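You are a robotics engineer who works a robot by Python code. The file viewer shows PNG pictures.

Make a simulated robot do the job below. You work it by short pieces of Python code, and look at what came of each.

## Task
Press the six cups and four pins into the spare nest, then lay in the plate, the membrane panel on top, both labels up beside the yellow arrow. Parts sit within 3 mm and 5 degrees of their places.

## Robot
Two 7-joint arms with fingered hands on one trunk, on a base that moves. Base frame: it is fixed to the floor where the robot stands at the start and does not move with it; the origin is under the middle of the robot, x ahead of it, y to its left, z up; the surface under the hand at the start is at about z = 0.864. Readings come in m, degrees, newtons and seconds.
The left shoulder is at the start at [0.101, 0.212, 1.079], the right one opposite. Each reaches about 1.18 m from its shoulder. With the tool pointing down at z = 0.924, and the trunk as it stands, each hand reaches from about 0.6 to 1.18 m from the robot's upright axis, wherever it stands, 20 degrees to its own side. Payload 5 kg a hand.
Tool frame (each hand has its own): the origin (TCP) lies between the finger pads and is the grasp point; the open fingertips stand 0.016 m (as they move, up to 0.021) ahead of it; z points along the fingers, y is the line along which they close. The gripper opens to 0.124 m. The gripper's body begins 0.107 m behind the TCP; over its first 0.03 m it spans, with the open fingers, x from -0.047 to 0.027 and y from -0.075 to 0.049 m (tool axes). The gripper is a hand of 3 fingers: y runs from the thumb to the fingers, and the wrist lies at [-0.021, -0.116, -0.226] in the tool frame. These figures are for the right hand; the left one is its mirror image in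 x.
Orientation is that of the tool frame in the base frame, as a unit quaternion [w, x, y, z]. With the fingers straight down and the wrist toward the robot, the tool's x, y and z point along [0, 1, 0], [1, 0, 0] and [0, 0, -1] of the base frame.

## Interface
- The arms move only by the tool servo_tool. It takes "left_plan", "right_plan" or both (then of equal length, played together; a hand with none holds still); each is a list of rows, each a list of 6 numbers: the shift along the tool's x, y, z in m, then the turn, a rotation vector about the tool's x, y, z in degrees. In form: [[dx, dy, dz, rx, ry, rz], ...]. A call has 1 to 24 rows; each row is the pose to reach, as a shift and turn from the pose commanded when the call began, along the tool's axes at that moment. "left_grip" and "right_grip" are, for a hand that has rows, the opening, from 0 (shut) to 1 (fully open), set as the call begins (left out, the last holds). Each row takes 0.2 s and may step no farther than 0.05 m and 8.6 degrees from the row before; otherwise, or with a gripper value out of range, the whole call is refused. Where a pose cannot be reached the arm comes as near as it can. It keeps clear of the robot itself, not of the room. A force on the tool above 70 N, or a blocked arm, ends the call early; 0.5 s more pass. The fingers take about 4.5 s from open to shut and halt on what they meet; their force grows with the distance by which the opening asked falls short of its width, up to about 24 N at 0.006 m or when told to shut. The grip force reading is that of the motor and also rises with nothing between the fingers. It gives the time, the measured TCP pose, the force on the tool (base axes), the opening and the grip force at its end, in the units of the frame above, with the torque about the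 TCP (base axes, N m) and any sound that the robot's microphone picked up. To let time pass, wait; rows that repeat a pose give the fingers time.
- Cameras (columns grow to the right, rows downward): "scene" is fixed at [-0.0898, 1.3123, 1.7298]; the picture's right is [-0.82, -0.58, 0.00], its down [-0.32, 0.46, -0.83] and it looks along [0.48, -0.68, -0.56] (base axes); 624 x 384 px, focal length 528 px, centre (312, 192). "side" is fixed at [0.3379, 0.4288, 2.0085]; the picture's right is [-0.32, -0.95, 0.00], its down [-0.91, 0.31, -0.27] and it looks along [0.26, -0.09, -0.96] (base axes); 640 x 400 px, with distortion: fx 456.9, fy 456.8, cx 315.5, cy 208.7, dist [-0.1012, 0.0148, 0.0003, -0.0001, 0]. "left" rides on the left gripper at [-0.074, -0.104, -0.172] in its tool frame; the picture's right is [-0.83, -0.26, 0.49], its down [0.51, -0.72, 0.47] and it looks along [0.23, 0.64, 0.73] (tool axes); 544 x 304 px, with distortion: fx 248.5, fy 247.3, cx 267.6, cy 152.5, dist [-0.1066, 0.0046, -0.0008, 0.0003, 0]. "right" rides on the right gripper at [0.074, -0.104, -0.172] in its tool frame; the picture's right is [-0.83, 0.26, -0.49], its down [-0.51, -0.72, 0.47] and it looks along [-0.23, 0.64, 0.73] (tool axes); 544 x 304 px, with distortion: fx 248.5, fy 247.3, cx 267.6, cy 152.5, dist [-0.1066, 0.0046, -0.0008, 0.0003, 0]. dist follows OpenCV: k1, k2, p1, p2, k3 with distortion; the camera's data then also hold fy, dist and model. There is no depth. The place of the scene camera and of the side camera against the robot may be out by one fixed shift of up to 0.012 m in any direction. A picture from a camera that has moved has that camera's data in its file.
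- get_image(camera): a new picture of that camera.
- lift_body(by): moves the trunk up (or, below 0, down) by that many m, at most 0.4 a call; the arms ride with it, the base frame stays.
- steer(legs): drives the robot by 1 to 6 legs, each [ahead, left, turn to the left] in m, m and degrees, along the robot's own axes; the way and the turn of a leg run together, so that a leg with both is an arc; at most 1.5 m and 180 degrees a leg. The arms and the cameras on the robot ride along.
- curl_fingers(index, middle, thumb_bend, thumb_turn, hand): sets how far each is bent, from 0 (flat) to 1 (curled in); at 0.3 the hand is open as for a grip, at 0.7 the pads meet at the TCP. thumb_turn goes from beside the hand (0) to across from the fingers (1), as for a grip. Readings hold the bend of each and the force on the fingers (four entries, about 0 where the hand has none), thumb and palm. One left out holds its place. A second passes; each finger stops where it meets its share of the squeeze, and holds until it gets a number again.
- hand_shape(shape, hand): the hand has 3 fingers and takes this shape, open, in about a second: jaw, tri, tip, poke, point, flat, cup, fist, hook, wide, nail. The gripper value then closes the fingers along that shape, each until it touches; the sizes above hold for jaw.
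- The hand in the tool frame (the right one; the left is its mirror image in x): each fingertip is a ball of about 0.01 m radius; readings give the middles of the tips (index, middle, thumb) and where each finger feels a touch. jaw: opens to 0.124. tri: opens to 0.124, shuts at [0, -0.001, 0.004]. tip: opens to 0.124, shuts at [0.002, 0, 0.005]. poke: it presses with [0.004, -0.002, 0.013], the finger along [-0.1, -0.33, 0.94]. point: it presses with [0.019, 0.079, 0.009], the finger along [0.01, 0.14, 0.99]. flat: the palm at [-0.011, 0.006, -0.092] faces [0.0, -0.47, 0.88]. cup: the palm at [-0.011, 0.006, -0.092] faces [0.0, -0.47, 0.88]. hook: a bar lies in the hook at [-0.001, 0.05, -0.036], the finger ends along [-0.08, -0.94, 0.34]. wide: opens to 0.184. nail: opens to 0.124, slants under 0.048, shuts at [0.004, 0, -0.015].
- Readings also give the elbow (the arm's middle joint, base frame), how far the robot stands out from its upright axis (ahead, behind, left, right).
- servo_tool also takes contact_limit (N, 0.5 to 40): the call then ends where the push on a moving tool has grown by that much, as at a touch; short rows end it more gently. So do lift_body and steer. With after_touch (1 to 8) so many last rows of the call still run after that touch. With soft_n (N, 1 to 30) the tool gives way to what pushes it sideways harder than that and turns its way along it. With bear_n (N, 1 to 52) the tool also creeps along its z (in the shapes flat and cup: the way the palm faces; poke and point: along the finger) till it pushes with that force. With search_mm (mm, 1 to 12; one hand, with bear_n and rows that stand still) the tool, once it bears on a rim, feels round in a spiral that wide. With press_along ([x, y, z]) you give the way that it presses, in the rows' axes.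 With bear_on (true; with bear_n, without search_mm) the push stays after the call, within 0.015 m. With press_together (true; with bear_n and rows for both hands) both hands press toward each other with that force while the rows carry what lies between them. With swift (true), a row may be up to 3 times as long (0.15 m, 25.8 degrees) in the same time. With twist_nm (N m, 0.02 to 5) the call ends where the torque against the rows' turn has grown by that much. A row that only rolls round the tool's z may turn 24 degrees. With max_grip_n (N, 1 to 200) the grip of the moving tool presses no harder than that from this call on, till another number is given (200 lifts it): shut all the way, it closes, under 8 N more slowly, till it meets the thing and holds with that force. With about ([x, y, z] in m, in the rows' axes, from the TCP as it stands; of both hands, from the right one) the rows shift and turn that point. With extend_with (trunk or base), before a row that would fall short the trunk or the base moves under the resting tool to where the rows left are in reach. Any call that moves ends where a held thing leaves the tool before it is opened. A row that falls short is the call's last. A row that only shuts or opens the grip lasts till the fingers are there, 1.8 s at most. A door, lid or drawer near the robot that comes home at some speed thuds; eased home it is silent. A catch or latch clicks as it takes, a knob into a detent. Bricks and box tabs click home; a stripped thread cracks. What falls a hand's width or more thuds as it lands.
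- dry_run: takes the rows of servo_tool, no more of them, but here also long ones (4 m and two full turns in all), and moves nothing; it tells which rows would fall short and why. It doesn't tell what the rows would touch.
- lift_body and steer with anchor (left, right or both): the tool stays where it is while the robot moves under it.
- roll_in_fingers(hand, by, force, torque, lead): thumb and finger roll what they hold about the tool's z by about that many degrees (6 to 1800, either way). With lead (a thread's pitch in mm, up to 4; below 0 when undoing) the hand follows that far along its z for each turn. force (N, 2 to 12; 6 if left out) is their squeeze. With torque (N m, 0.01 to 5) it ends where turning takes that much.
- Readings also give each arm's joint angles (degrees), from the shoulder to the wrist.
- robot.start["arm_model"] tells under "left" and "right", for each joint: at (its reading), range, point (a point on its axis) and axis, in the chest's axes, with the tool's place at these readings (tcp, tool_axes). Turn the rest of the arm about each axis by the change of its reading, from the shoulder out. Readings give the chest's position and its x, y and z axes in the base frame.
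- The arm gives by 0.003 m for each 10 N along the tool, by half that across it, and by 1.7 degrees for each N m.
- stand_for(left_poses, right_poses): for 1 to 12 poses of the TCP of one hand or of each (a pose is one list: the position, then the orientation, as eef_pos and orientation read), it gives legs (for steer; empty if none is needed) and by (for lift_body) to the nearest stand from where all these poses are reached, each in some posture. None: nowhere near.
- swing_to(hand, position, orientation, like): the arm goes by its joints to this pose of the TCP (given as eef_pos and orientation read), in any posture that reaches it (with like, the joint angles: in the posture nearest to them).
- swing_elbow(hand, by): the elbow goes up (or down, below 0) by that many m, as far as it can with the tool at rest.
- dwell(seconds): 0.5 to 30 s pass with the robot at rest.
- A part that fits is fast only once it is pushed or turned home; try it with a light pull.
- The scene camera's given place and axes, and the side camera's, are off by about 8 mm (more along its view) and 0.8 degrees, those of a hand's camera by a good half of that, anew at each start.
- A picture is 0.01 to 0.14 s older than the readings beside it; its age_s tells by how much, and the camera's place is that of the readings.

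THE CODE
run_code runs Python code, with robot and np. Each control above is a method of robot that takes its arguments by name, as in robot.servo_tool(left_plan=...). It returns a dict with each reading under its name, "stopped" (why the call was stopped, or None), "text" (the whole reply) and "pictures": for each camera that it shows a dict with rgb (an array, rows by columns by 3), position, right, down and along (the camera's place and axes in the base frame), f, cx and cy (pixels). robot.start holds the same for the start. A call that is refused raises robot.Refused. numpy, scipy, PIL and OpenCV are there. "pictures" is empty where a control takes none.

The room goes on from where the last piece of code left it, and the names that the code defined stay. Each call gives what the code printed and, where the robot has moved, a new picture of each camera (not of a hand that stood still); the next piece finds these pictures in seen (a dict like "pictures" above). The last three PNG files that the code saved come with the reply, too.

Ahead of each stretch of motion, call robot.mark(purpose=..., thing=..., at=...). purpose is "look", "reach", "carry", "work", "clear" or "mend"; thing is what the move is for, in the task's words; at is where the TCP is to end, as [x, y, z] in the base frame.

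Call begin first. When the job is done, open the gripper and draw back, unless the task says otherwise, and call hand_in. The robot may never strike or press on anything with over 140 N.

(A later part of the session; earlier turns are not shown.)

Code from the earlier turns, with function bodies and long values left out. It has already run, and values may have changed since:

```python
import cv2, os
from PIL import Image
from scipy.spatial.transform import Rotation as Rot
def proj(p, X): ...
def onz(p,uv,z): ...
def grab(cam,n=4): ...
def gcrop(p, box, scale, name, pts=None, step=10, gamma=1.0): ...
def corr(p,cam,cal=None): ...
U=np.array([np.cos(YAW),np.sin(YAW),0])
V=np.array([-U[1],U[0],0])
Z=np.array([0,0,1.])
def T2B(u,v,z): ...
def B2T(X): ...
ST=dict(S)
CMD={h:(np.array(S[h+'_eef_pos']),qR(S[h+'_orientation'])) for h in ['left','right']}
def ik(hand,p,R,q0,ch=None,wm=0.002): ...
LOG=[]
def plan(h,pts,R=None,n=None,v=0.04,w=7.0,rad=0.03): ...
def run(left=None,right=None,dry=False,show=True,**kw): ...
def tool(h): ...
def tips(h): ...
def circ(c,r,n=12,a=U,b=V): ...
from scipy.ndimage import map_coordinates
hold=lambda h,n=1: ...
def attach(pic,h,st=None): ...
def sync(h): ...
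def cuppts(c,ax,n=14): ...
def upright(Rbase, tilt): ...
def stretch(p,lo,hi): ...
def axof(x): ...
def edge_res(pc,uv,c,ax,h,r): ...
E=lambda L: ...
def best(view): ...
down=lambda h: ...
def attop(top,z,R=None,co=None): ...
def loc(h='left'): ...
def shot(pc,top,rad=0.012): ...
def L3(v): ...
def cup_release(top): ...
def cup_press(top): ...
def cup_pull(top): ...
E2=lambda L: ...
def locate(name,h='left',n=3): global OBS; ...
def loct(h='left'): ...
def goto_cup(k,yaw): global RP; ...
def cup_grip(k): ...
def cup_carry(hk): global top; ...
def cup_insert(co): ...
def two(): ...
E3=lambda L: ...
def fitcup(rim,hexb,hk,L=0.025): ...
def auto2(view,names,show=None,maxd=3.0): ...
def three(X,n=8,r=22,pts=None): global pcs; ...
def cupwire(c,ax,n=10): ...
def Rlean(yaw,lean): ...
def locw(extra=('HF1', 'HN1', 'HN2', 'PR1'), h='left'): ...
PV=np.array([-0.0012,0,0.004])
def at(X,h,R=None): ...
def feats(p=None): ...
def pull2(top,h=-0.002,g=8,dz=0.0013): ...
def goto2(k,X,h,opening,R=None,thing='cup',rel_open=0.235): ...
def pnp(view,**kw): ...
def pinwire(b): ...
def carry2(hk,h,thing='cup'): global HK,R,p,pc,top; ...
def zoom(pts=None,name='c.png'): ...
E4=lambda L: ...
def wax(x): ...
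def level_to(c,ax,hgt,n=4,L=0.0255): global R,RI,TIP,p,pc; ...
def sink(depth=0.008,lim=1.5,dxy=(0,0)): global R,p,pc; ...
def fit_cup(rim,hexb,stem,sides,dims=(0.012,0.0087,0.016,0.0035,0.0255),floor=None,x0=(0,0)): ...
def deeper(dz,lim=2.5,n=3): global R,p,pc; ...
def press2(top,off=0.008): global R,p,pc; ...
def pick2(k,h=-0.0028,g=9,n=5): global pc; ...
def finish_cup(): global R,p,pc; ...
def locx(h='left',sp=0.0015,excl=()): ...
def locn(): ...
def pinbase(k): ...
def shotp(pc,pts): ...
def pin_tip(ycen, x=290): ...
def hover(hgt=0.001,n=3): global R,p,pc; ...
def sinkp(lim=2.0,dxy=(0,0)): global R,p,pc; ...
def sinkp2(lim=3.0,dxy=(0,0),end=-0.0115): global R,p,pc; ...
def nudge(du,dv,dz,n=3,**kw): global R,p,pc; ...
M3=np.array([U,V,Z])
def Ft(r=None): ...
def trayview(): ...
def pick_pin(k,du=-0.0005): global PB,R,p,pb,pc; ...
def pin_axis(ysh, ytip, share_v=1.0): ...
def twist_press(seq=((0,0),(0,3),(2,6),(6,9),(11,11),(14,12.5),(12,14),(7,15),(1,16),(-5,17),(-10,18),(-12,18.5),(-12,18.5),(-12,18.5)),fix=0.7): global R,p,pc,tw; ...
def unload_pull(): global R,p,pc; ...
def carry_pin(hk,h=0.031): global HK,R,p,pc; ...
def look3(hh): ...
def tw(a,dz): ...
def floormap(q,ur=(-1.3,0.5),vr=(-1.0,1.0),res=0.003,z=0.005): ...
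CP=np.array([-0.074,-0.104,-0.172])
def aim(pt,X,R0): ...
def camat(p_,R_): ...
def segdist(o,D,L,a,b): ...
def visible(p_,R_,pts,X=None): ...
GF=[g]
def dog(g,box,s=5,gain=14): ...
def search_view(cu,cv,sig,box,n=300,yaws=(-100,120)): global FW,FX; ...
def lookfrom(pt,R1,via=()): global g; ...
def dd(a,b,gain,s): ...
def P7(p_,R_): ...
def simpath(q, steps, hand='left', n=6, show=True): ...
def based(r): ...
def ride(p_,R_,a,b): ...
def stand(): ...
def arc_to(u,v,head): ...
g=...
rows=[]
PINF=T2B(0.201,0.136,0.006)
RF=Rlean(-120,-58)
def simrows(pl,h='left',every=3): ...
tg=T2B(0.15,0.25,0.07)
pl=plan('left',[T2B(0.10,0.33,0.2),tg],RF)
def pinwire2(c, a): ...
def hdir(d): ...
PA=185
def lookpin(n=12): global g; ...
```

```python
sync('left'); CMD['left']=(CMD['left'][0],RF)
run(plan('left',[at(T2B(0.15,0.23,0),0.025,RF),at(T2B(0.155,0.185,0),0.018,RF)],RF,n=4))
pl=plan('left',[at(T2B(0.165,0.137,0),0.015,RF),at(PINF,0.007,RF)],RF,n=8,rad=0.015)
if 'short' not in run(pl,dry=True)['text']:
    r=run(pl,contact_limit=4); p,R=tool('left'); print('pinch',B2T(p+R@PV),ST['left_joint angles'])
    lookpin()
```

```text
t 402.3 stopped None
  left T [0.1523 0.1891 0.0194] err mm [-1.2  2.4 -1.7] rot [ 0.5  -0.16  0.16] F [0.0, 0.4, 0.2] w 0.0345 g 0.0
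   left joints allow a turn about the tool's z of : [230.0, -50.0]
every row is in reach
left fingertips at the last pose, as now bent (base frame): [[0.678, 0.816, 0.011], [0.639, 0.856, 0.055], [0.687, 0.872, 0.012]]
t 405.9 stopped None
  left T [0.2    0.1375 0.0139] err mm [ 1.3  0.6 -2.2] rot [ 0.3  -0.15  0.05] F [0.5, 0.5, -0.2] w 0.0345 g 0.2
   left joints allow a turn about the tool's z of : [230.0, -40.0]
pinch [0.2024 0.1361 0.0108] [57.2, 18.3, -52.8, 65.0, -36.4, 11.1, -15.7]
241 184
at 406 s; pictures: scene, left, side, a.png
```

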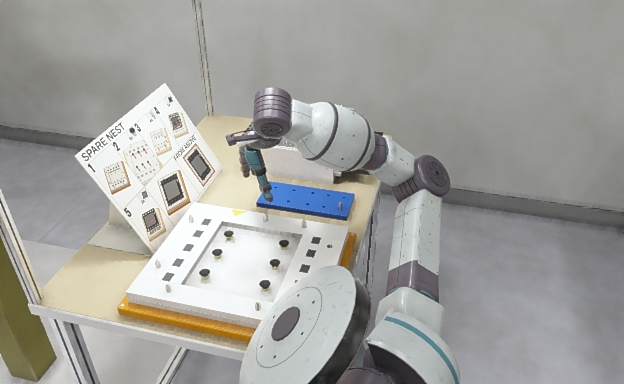

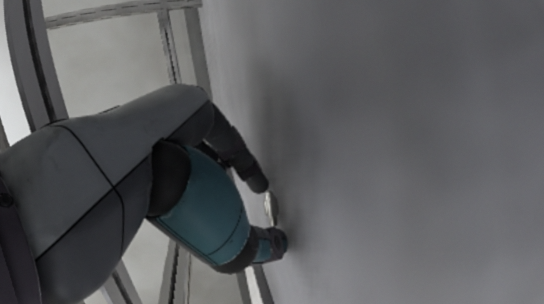

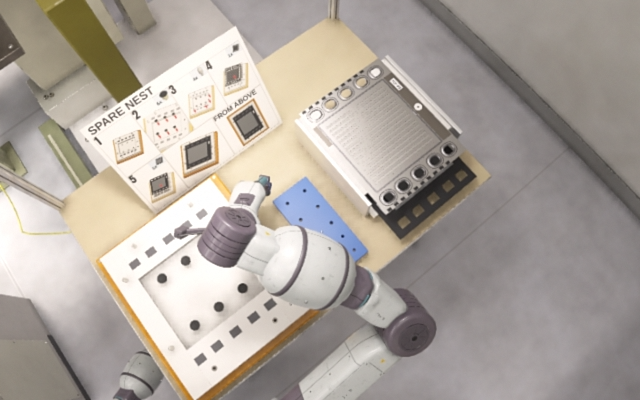

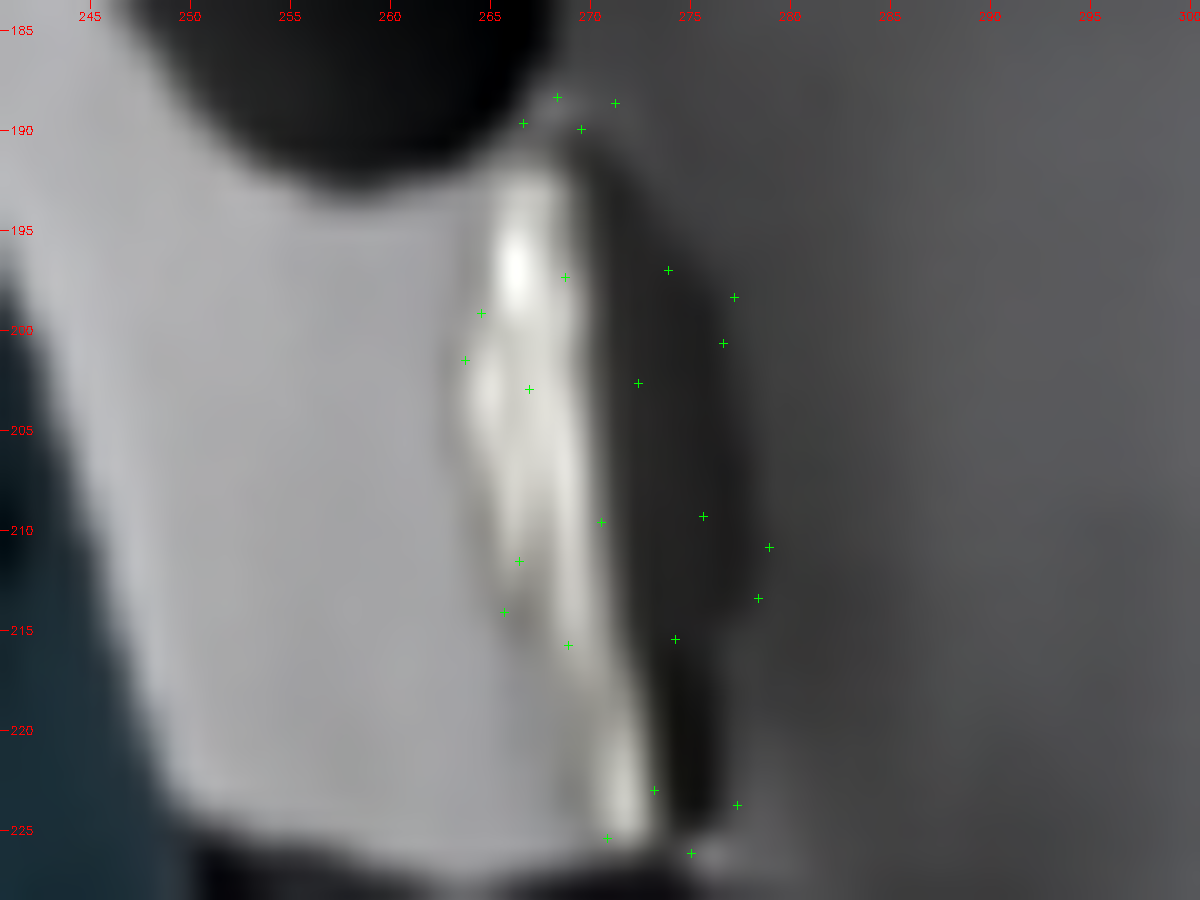

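```python
import inspect
lookpin()
print(tips('left'))
```

```text
241 184
[[0.6789 0.8166 0.0093]
 [0.6397 0.8564 0.0562]
 [0.6887 0.8723 0.0121]]
at 406 s; pictures: a.png
```

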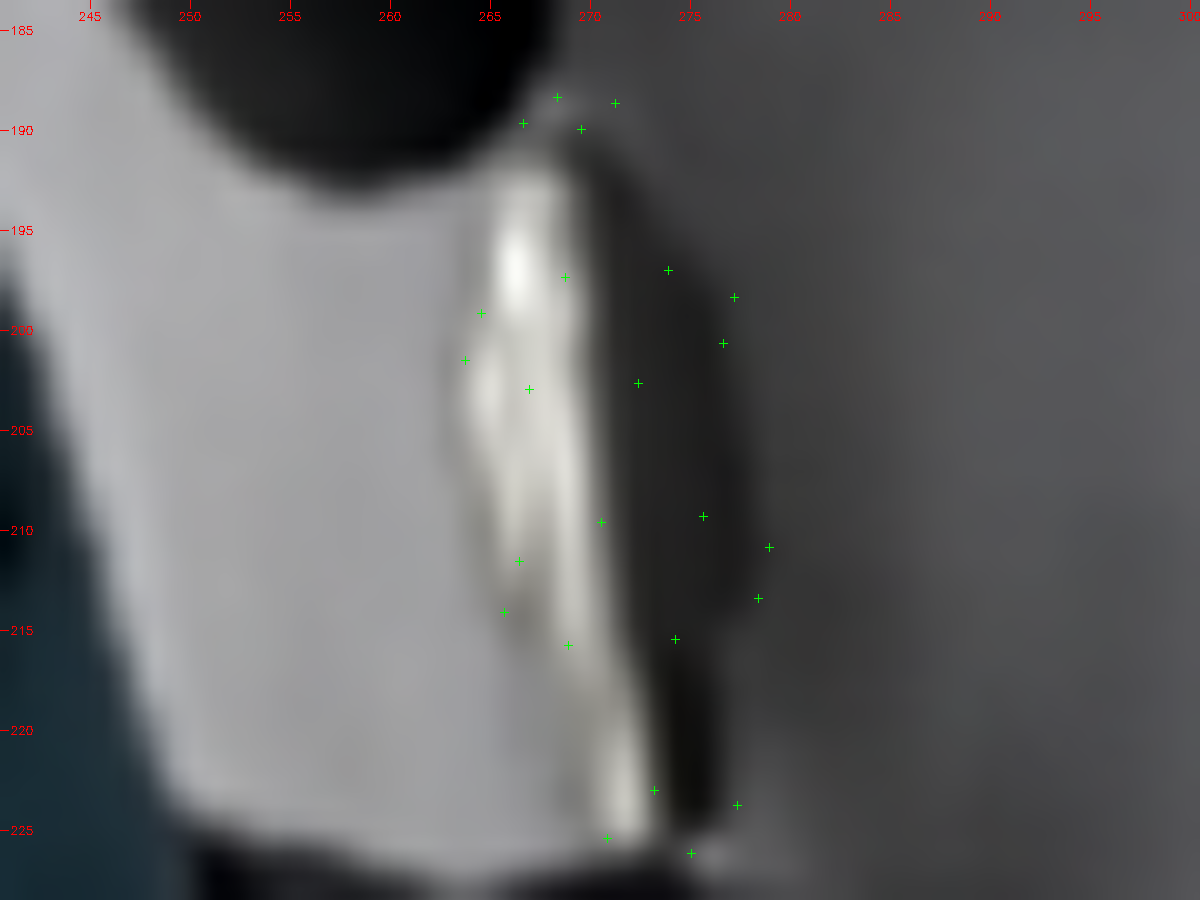

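```python
Image.fromarray(np.clip(g['rgb'],0,255).astype(np.uint8)).resize((1088,608),Image.LANCZOS).save('a.png')
for t in tips('left'): print(B2T(t))
print(np.round(M3.T@RF,3) if M3.shape==(3,3) else M3)
print(M3, U,V)
```

```text
[0.1893 0.1119 0.0093]
[0.1662 0.1628 0.0562]
[0.2177 0.1607 0.0121]
[[ 0.521  0.179  0.834]
 [ 0.095 -0.984  0.152]
 [ 0.848  0.    -0.53 ]]
[[ 0.9388  0.3445  0.    ]
 [-0.3445  0.9388  0.    ]
 [ 0.      0.      1.    ]] [0.9388 0.3445 0.    ] [-0.3445  0.9388  0.    ]
at 406 s; pictures: a.png
```

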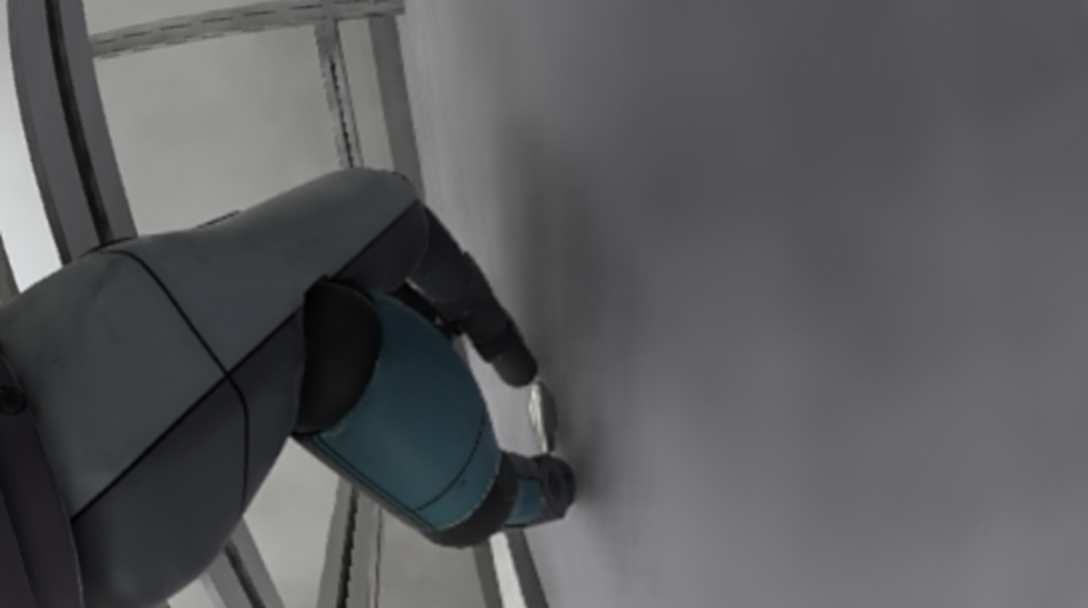

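```python
robot.mark(purpose='mend',thing='dropped pin',at=L3(CMD['left'][0]))
r=run(hold('left',6),left_grip=0,max_grip_n=4)
print(ST['left_fingertips'],ST['left_finger forces'],Ft(r)); 
for t in tips('left'): print(B2T(t))
print({k:v for k,v in r.items() if 'touch' in k})
lookpin()
```

```text
t 408.4 stopped None
  left T [0.1994 0.1372 0.0131] err mm [ 0.8  0.1 -3. ] rot [ 0.39 -0.31  0.1 ] F [0.4, -0.5, 0.9] w 0.011 g 4.1
   left_mean force : [0.21, -0.21, 0.92]
   left_touch : [[-0.0058, 0.0101, 0.0082], None, [-0.0026, -0.0036, 0.0071]]
   right_mean force : [-0.07, 0.0, 0.17]
   left joints allow a turn about the tool's z of : [230.0, -40.0]
[[-0.002, 0.0149, 0.0055], [0.0118, -0.004, -0.0661], [0.0003, -0.0125, 0.003]] [2.6, 0.1, 0.0, 0.0, 1.9, 0.0] [ 0.1 -0.3  0.9]
[0.1951 0.1225 0.0084]
[0.1579 0.1653 0.058 ]
[0.208  0.1467 0.0119]
{'left_touch': [[-0.0058, 0.0101, 0.0082], None, [-0.0026, -0.0036, 0.0071]]}
240 185
at 408 s; pictures: scene, left, side, a.png
```

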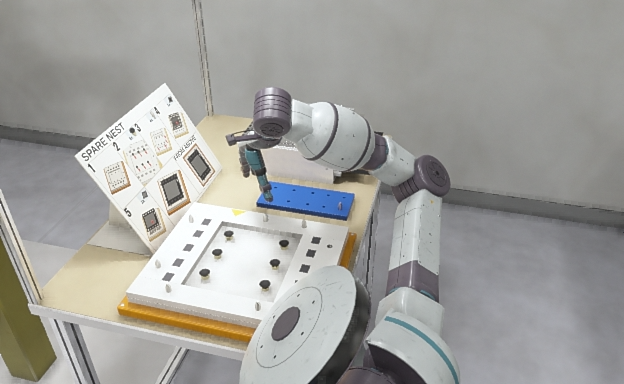

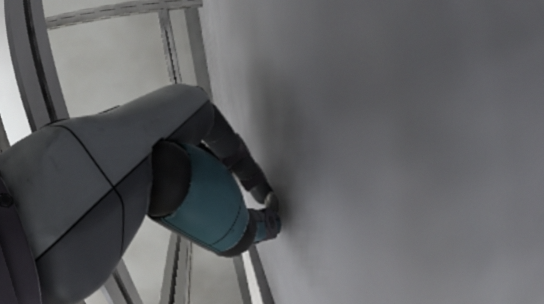

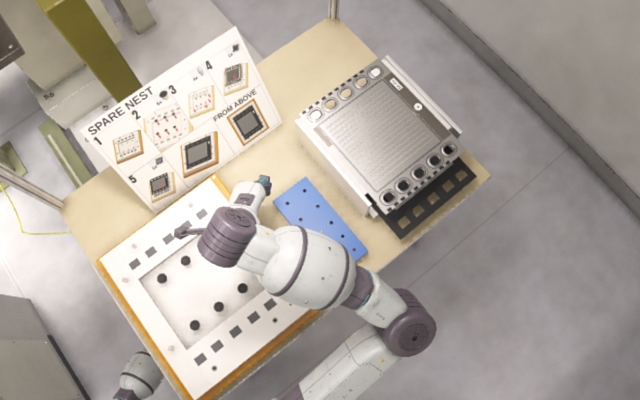

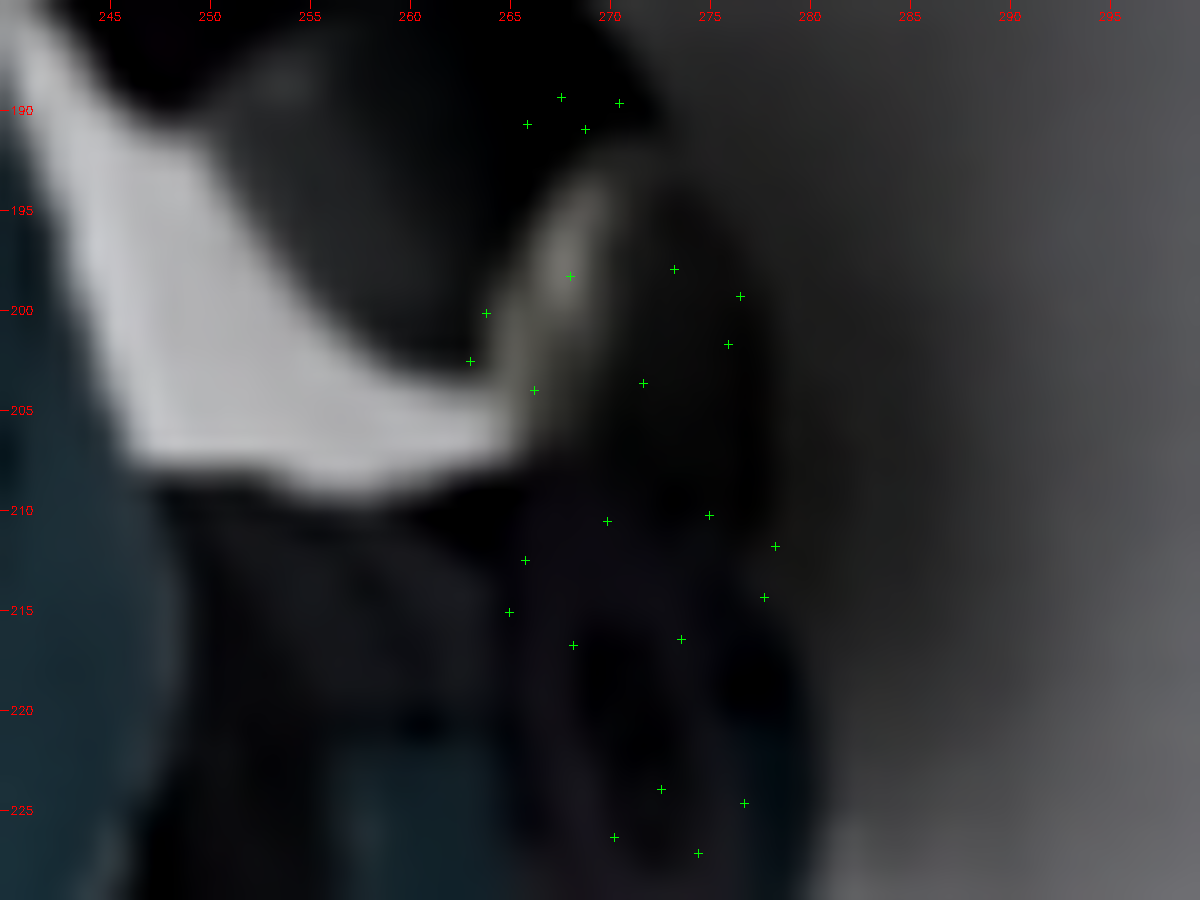

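```python
def contacts(h='left',r=None):
    r=r or LOG[-1]; p,R=tool(h); T=tips(h)
    for i,t in enumerate(r[h+'_touch']):
        if t is not None:
            c=p+R@np.array(t); n=c-T[i]; print(i,'tip',B2T(T[i]),'touch',B2T(c),'dist',np.round(np.linalg.norm(n)*1000,1),'dir',np.round(M3@n/np.linalg.norm(n),2))
contacts()
print(np.round(M3@RF,3))
print(ST['left_joints'] if 'left_joints' in ST else [k for k in ST])
```

```text
0 tip [0.1951 0.1225 0.0084] touch [0.1978 0.1265 0.0038] dist 6.7 dir [ 0.4   0.6  -0.69]
2 tip [0.208  0.1467 0.0119] touch [0.2052 0.138  0.0072] dist 10.2 dir [-0.27 -0.85 -0.46]
[[ 0.459 -0.5    0.734]
 [-0.265 -0.866 -0.424]
 [ 0.848  0.    -0.53 ]]
['stopped', 'text', 'time_s', 'left_eef_pos', 'left_orientation', 'left_force', 'left_wrist_torque', 'left_grip_width', 'left_grasp_force', 'left_shape', 'left_bend', 'left_finger forces', 'left_fingertips', 'left_joint angles', 'left_elbow', 'right_eef_pos', 'right_orientation', 'right_force', 'right_wrist_torque', 'right_grip_width', 'right_grasp_force', 'right_shape', 'right_bend', 'right_finger forces', 'right_fingertips', 'right_joint angles', 'right_elbow', 'trunk travel left (down, up)', 'robot x, y, heading', 'stands out', 'chest position', 'chest axes', 'pictures', 'arm_model', "left joints allow a turn about the tool's z of", "right joints allow a turn about the tool's z of", 'left_mean force', 'left_touch', 'right_mean force', 'stopped in row 7 (left hand)', 'stopped in row 9 (left hand)', 'the left tool went since the first touch', 'heard', 'stopped in row 2 (left hand)', 'stopped in row 5 (left hand)', 'stopped in row 6 (left hand)', 'stopped in row 8 (left hand)', 'stopped in row 4 (left hand)', 'stopped in row 3 (left hand)', 'left hand out of reach, approached as far as the arm can',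 'the right hand was carried 0.051 m aside']
at 408 s; pictures: none, as the robot has not moved
```

```python
p0,R0=CMD['left']
pl=plan('left',[p0+0.002*Z+0.01*V,p0+0.004*Z+0.14*V-0.02*U],RF,v=0.02,rad=0.005)
print(len(pl)); run(pl,dry=True); simrows(pl,'left')
```

```text
10
every row is in reach
left fingertips at the last pose, as now bent (base frame): [[0.612, 0.953, 0.013], [0.563, 0.98, 0.064], [0.616, 0.981, 0.017]]
[0.2  0.17 0.02] [ 58.  23. -57.  68. -18.  10. -29.] 0.0 elbow [-0.07  0.67  0.42] wrist [0.1  0.36 0.16] cam [0.09 0.35 0.05]
[0.19 0.23 0.02] [ 53.  27. -53.  72. -24.  13. -24.] 0.0 elbow [-0.1   0.71  0.43] wrist [0.09 0.42 0.16] cam [0.08 0.41 0.05]
[0.18 0.27 0.02] [ 49.  30. -50.  75. -27.  15. -23.] 0.0 elbow [-0.11  0.75  0.44] wrist [0.08 0.46 0.16] cam [0.07 0.46 0.05]
[0.18 0.28 0.02] [ 49.  31. -49.  75. -27.  15. -23.] 0.0 elbow [-0.11  0.75  0.44] wrist [0.08 0.47 0.16] cam [0.07 0.46 0.05]
at 408 s; pictures: scene, side
```

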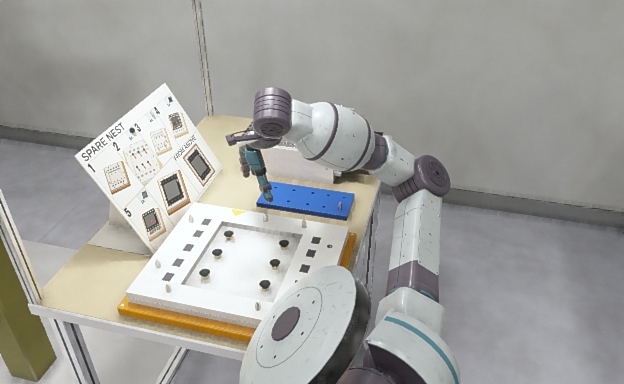

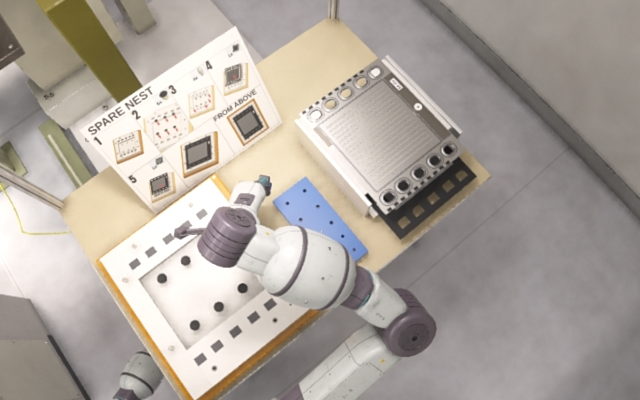

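```python
robot.mark(purpose='mend',thing='dropped pin',at=L3(pl[-1][0]))
r=run(pl,left_grip=0,max_grip_n=6)
print(ST['left_fingertips'],ST['left_finger forces'],Ft(r)); contacts()
def handzoom(n=10,name='a.png',pts=None,lo=10,hi=210):
    global g
    g=corr(attach(grab('left',n),'left'),'left')
    Image.fromarray(gcrop(stretch(g,lo,hi),(240,183,300,228),20,None,None if pts is None else proj(g,pts),step=5)).save(name)
handzoom()
```

```text
t 410.9 stopped None
  left T [0.179  0.2758 0.0209] err mm [ 0.9 -1.4  0.8] rot [ 0.24 -0.4  -0.1 ] F [0.5, -1.5, 3.8] w 0.0059 g 6.0
   left_touch : [[-0.0074, 0.0057, 0.0064], None, [-0.0046, 0.0009, 0.0061]]
   left joints allow a turn about the tool's z of : [230.0, -80.0]
[[-0.0025, 0.0122, 0.0045], [0.0117, -0.0028, -0.0713], [0.0002, -0.0063, 0.0015]] [4.3, 0.0, 0.1, 0.0, 1.1, 0.0] [-0.  -1.6  3.8]
0 tip [0.1751 0.264  0.0163] touch [0.1775 0.2701 0.0112] dist 8.4 dir [ 0.29  0.73 -0.61]
2 tip [0.1833 0.2805 0.0203] touch [0.181  0.2736 0.0138] dist 9.8 dir [-0.24 -0.7  -0.67]
at 411 s; pictures: scene, left, side, a.png
```

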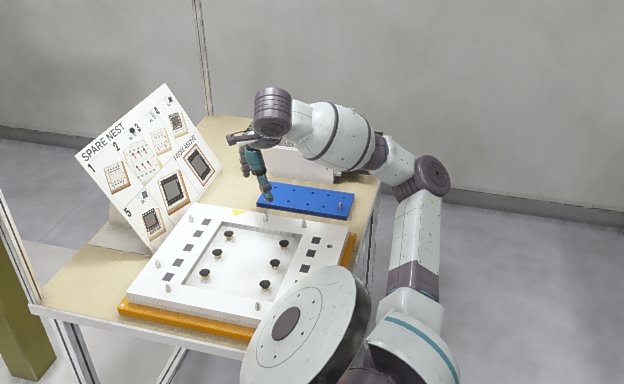

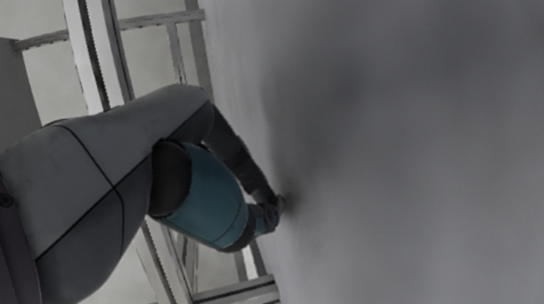

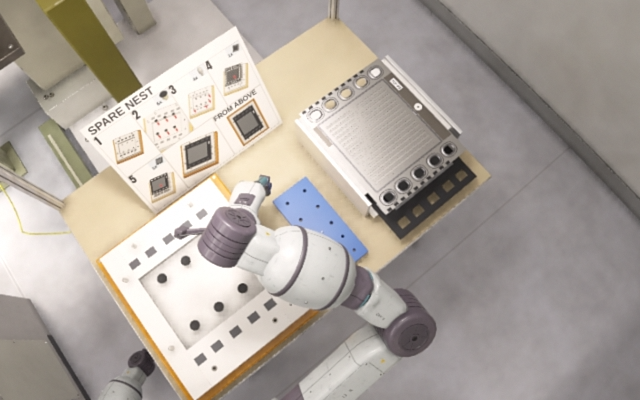

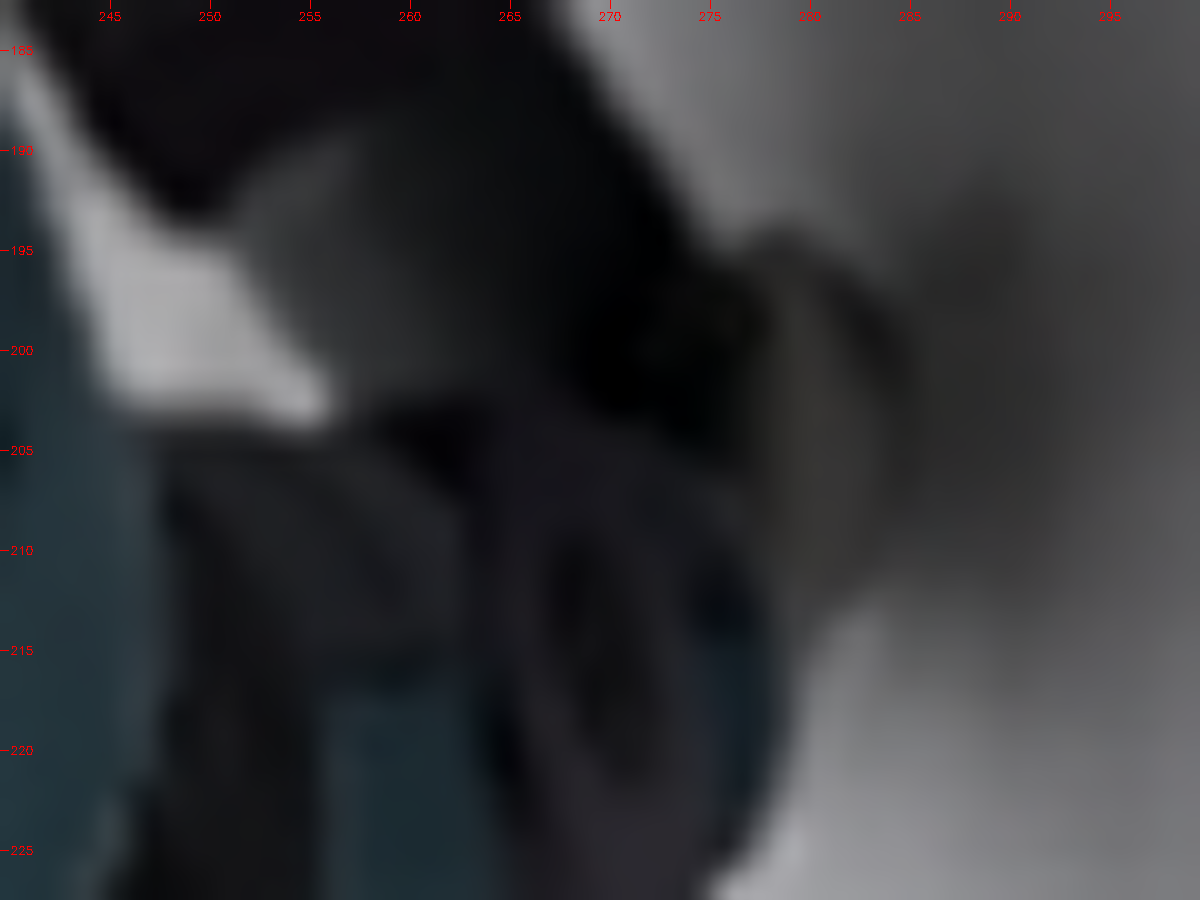

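```python
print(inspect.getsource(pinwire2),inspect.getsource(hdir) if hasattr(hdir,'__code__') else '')
print(B2T(onz(g,(278.5,195),0.006)))
PINF=T2B(0.1795,0.2715,0.006); PA=175
handzoom(n=20,pts=pinwire2(PINF,hdir(PA)),lo=10,hi=120)
```

```text
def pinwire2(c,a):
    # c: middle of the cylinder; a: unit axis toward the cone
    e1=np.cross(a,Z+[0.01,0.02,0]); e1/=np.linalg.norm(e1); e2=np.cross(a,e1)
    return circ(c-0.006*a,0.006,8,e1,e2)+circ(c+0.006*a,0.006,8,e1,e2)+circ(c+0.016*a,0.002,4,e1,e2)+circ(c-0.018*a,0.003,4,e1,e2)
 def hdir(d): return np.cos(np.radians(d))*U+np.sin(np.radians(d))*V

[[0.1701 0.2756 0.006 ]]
at 411 s; pictures: a.png
```

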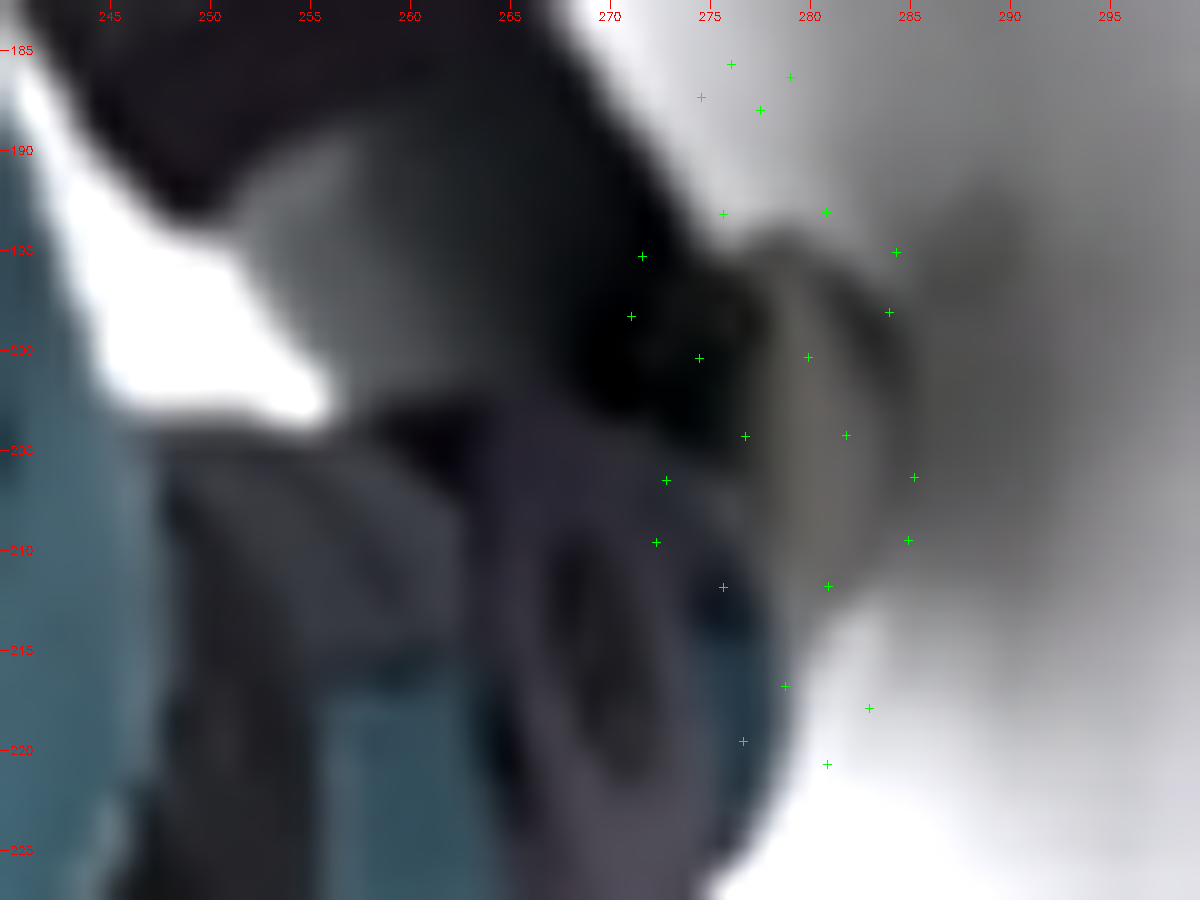

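```python
p0,R0=CMD['left']
robot.mark(purpose='mend',thing='dropped pin',at=L3(p0-0.004*Z-0.002*V))
r=run([(p0+0.001*Z-0.001*V,R0)]*3+[(p0-0.002*V-z*Z,R0) for z in (0.0,0.002,0.004)],left_grip=0.26)
print(ST['left_fingertips'],ST['left_finger forces'],Ft(r)); 
if 'left_touch' in r: contacts()
for t in tips('left'): print(B2T(t))
PA=152
handzoom(n=20,pts=pinwire2(PINF,hdir(PA)),lo=10,hi=160)
```

```text
t 412.5 stopped None
  left T [0.1792 0.2767 0.0149] err mm [ 0.1  1.4 -1.2] rot [ 0.29 -0.3   0.05] F [0.1, -0.2, 0.0] w 0.0336 g 0.1
   left joints allow a turn about the tool's z of : [230.0, -80.0]
[[-0.0007, 0.0259, 0.0053], [0.012, -0.0052, -0.0584], [-0.0001, -0.0263, 0.0033]] [0.0, 0.0, 0.0, 0.1, 0.1, 0.0] [ 0.  -0.2  0. ]
[0.1699 0.2522 0.0114]
[0.1441 0.3026 0.0559]
[0.1947 0.2981 0.0132]
at 412 s; pictures: scene, left, side, a.png
```

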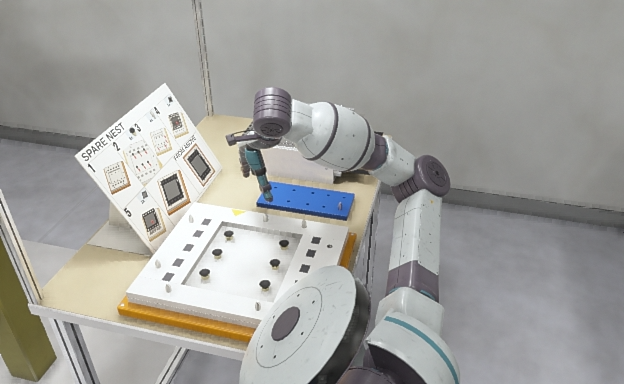

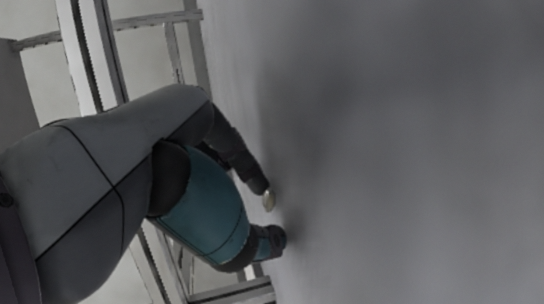

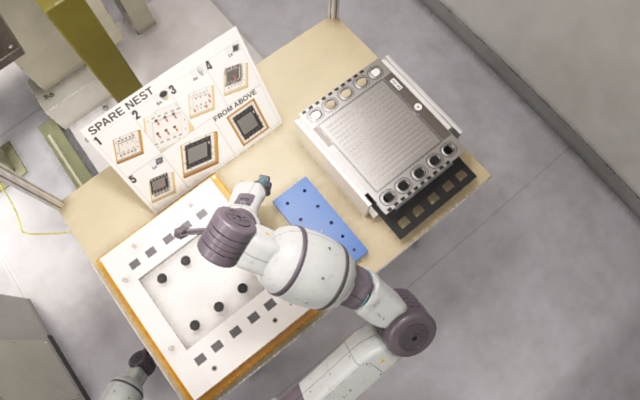

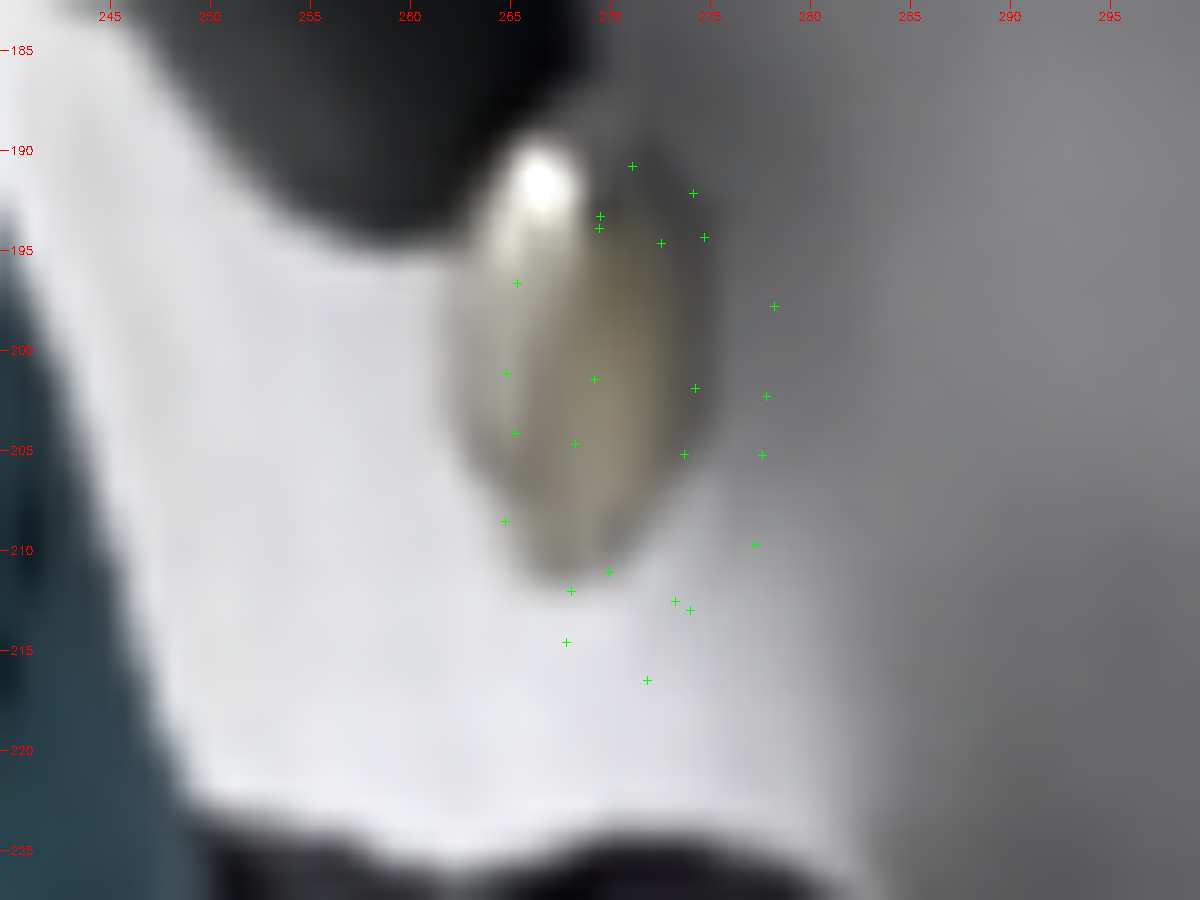

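```python
c0=T2B(0.1825,0.270,0.006); yv=RF[:,1]
s=(199.3-proj(g,c0)[0][1])/(proj(g,c0+0.001*yv)[0][1]-proj(g,c0)[0][1])*0.001
PINF=c0+s*yv; PA=150; print(s,B2T(PINF))
RF2=Rot.from_rotvec(np.radians(3)*hdir(150)).as_matrix()@RF
print('y up?',RF2[2,1])
tg=at(PINF+0.003*hdir(PA),0.0,RF2)
print('cam z',(tg+0.004*Z+RF2@CP)[2])
```

```text
0.0064276306368409005 [0.1793 0.2644 0.006 ]
y up? 0.05233595624294382
cam z 0.03604174177931022
at 412 s; pictures: none, as the robot has not moved
```

```python
robot.mark(purpose='mend',thing='dropped pin',at=L3(tg+0.003*Z))
p0,R0=CMD['left']
pl=plan('left',[tg+0.0065*Z],RF2,n=2)+[(tg+z*Z,RF2) for z in (0.0055,0.0045,0.0035,0.0025,0.0015)]
r=run(pl,contact_limit=1.5)
print(ST['left_fingertips'],ST['left_finger forces'],Ft(r),ST['left_wrist_torque']); 
if 'left_touch' in r: contacts()
for t in tips('left'): print(B2T(t))
handzoom(n=20,pts=pinwire2(PINF,hdir(PA)),lo=10,hi=160)
```

```text
t 413.9 stopped stopped in row 5 (left hand): the force on the tool changed by as much as was asked; the commanded pose now lies on the row's line, as far along as the tool got
  left T [0.1741 0.2668 0.0132] err mm [-0.1 -0.7  2.6] rot [ 0.31 -0.31 -0.02] F [0.2, 0.0, 0.5] w 0.0337 g 0.1
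   left_touch : [None, None, [-0.0041, -0.0313, 0.0166]]
   left joints allow a turn about the tool's z of : [240.0, -80.0]
   stopped in row 5 (left hand) : the force on the tool changed by as much as was asked; the commanded pose now lies on the row's line, as far along as the tool got
[[-0.0007, 0.0259, 0.0053], [0.0122, -0.0041, -0.0573], [0.001, -0.0272, 0.0035]] [0.1, 0.1, 0.1, 0.1, 0.4, 0.1] [ 0.2 -0.1  0.5] [-0.01, 0.0, 0.01]
2 tip [0.1907 0.2885 0.011 ] touch [ 0.1998  0.2874 -0.0005] dist 14.6 dir [ 0.62 -0.08 -0.78]
[0.1646 0.2422 0.011 ]
[0.1405 0.2932 0.0535]
[0.1907 0.2885 0.011 ]
at 414 s; pictures: scene, left, side, a.png
```

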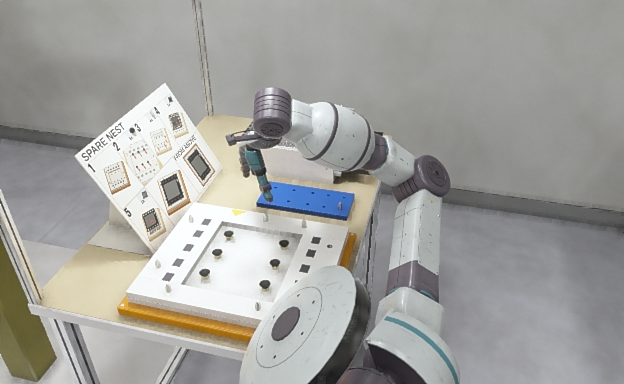

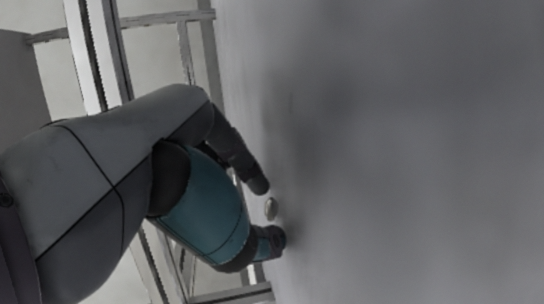

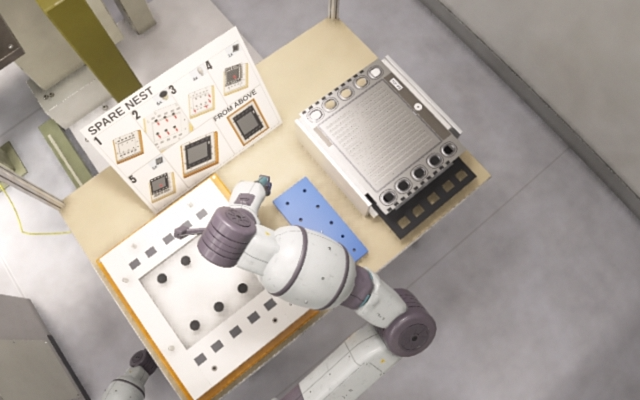

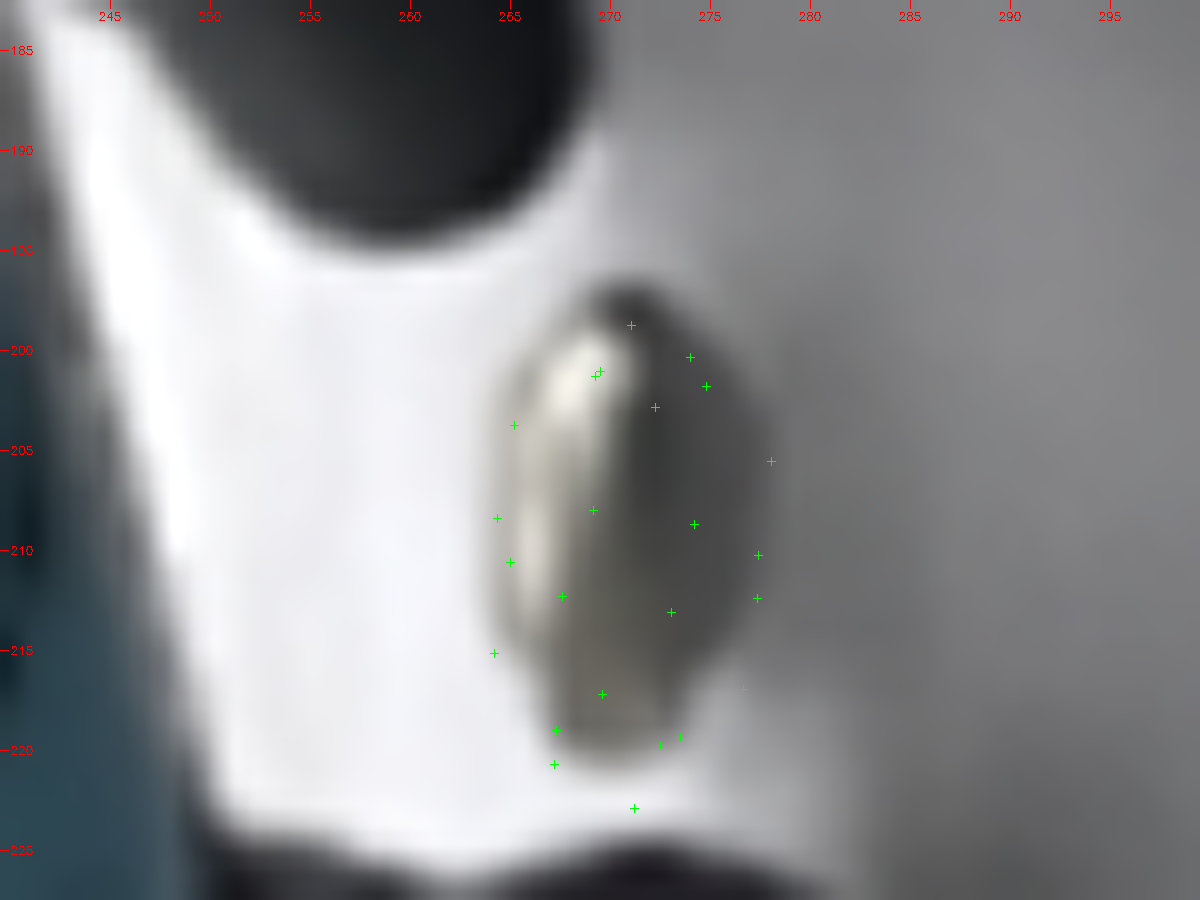

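```python
RF3=Rot.from_rotvec(np.radians(-1.5)*hdir(150)).as_matrix()@Rlean(-120,-61)
tg=at(PINF+0.0025*hdir(PA)+0.0005*yv,0.0025,RF3); print('cam z',(tg+0.002*Z+RF3@CP)[2])
robot.mark(purpose='mend',thing='dropped pin',at=L3(tg))
r=run(plan('left',[tg],RF3,n=2)+[(tg,RF3)]*4,left_grip=0,max_grip_n=5)
print(ST['left_fingertips'],ST['left_finger forces'],Ft(r),ST['left_wrist_torque']); 
if 'left_touch' in r: contacts()
handzoom(n=20,pts=pinwire2(PINF,hdir(PA)),lo=10,hi=160)
```

```text
cam z 0.03486916076148499
t 415.5 stopped None
  left T [0.1734 0.264  0.0136] err mm [ 0.  -2.8  2.1] rot [-0.39  0.11 -0.16] F [-1.3, -2.2, 6.2] w 0.0039 g 2.1
   left_mean force : [-1.82, -2.28, 5.5]
   left_touch : [[-0.0062, 0.019, 0.0164], None, [-0.0041, -0.0046, 0.0061]]
   right_mean force : [0.04, -0.14, -0.21]
   left joints allow a turn about the tool's z of : [230.0, -80.0]
[[-0.0016, 0.016, 0.0067], [0.0122, -0.0041, -0.0573], [-0.0001, -0.014, 0.003]] [5.6, 0.1, 0.1, 0.0, 0.6, 0.0] [-2.5 -1.5  5.5] [-0.13, -0.03, 0.0]
0 tip [0.1698 0.2477 0.0086] touch [ 0.1738  0.2421 -0.0001] dist 11.1 dir [ 0.36 -0.5  -0.79]
2 tip [0.1826 0.2748 0.0123] touch [0.1786 0.2664 0.0071] dist 10.7 dir [-0.38 -0.79 -0.49]
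at 415 s; pictures: scene, left, side, a.png
```

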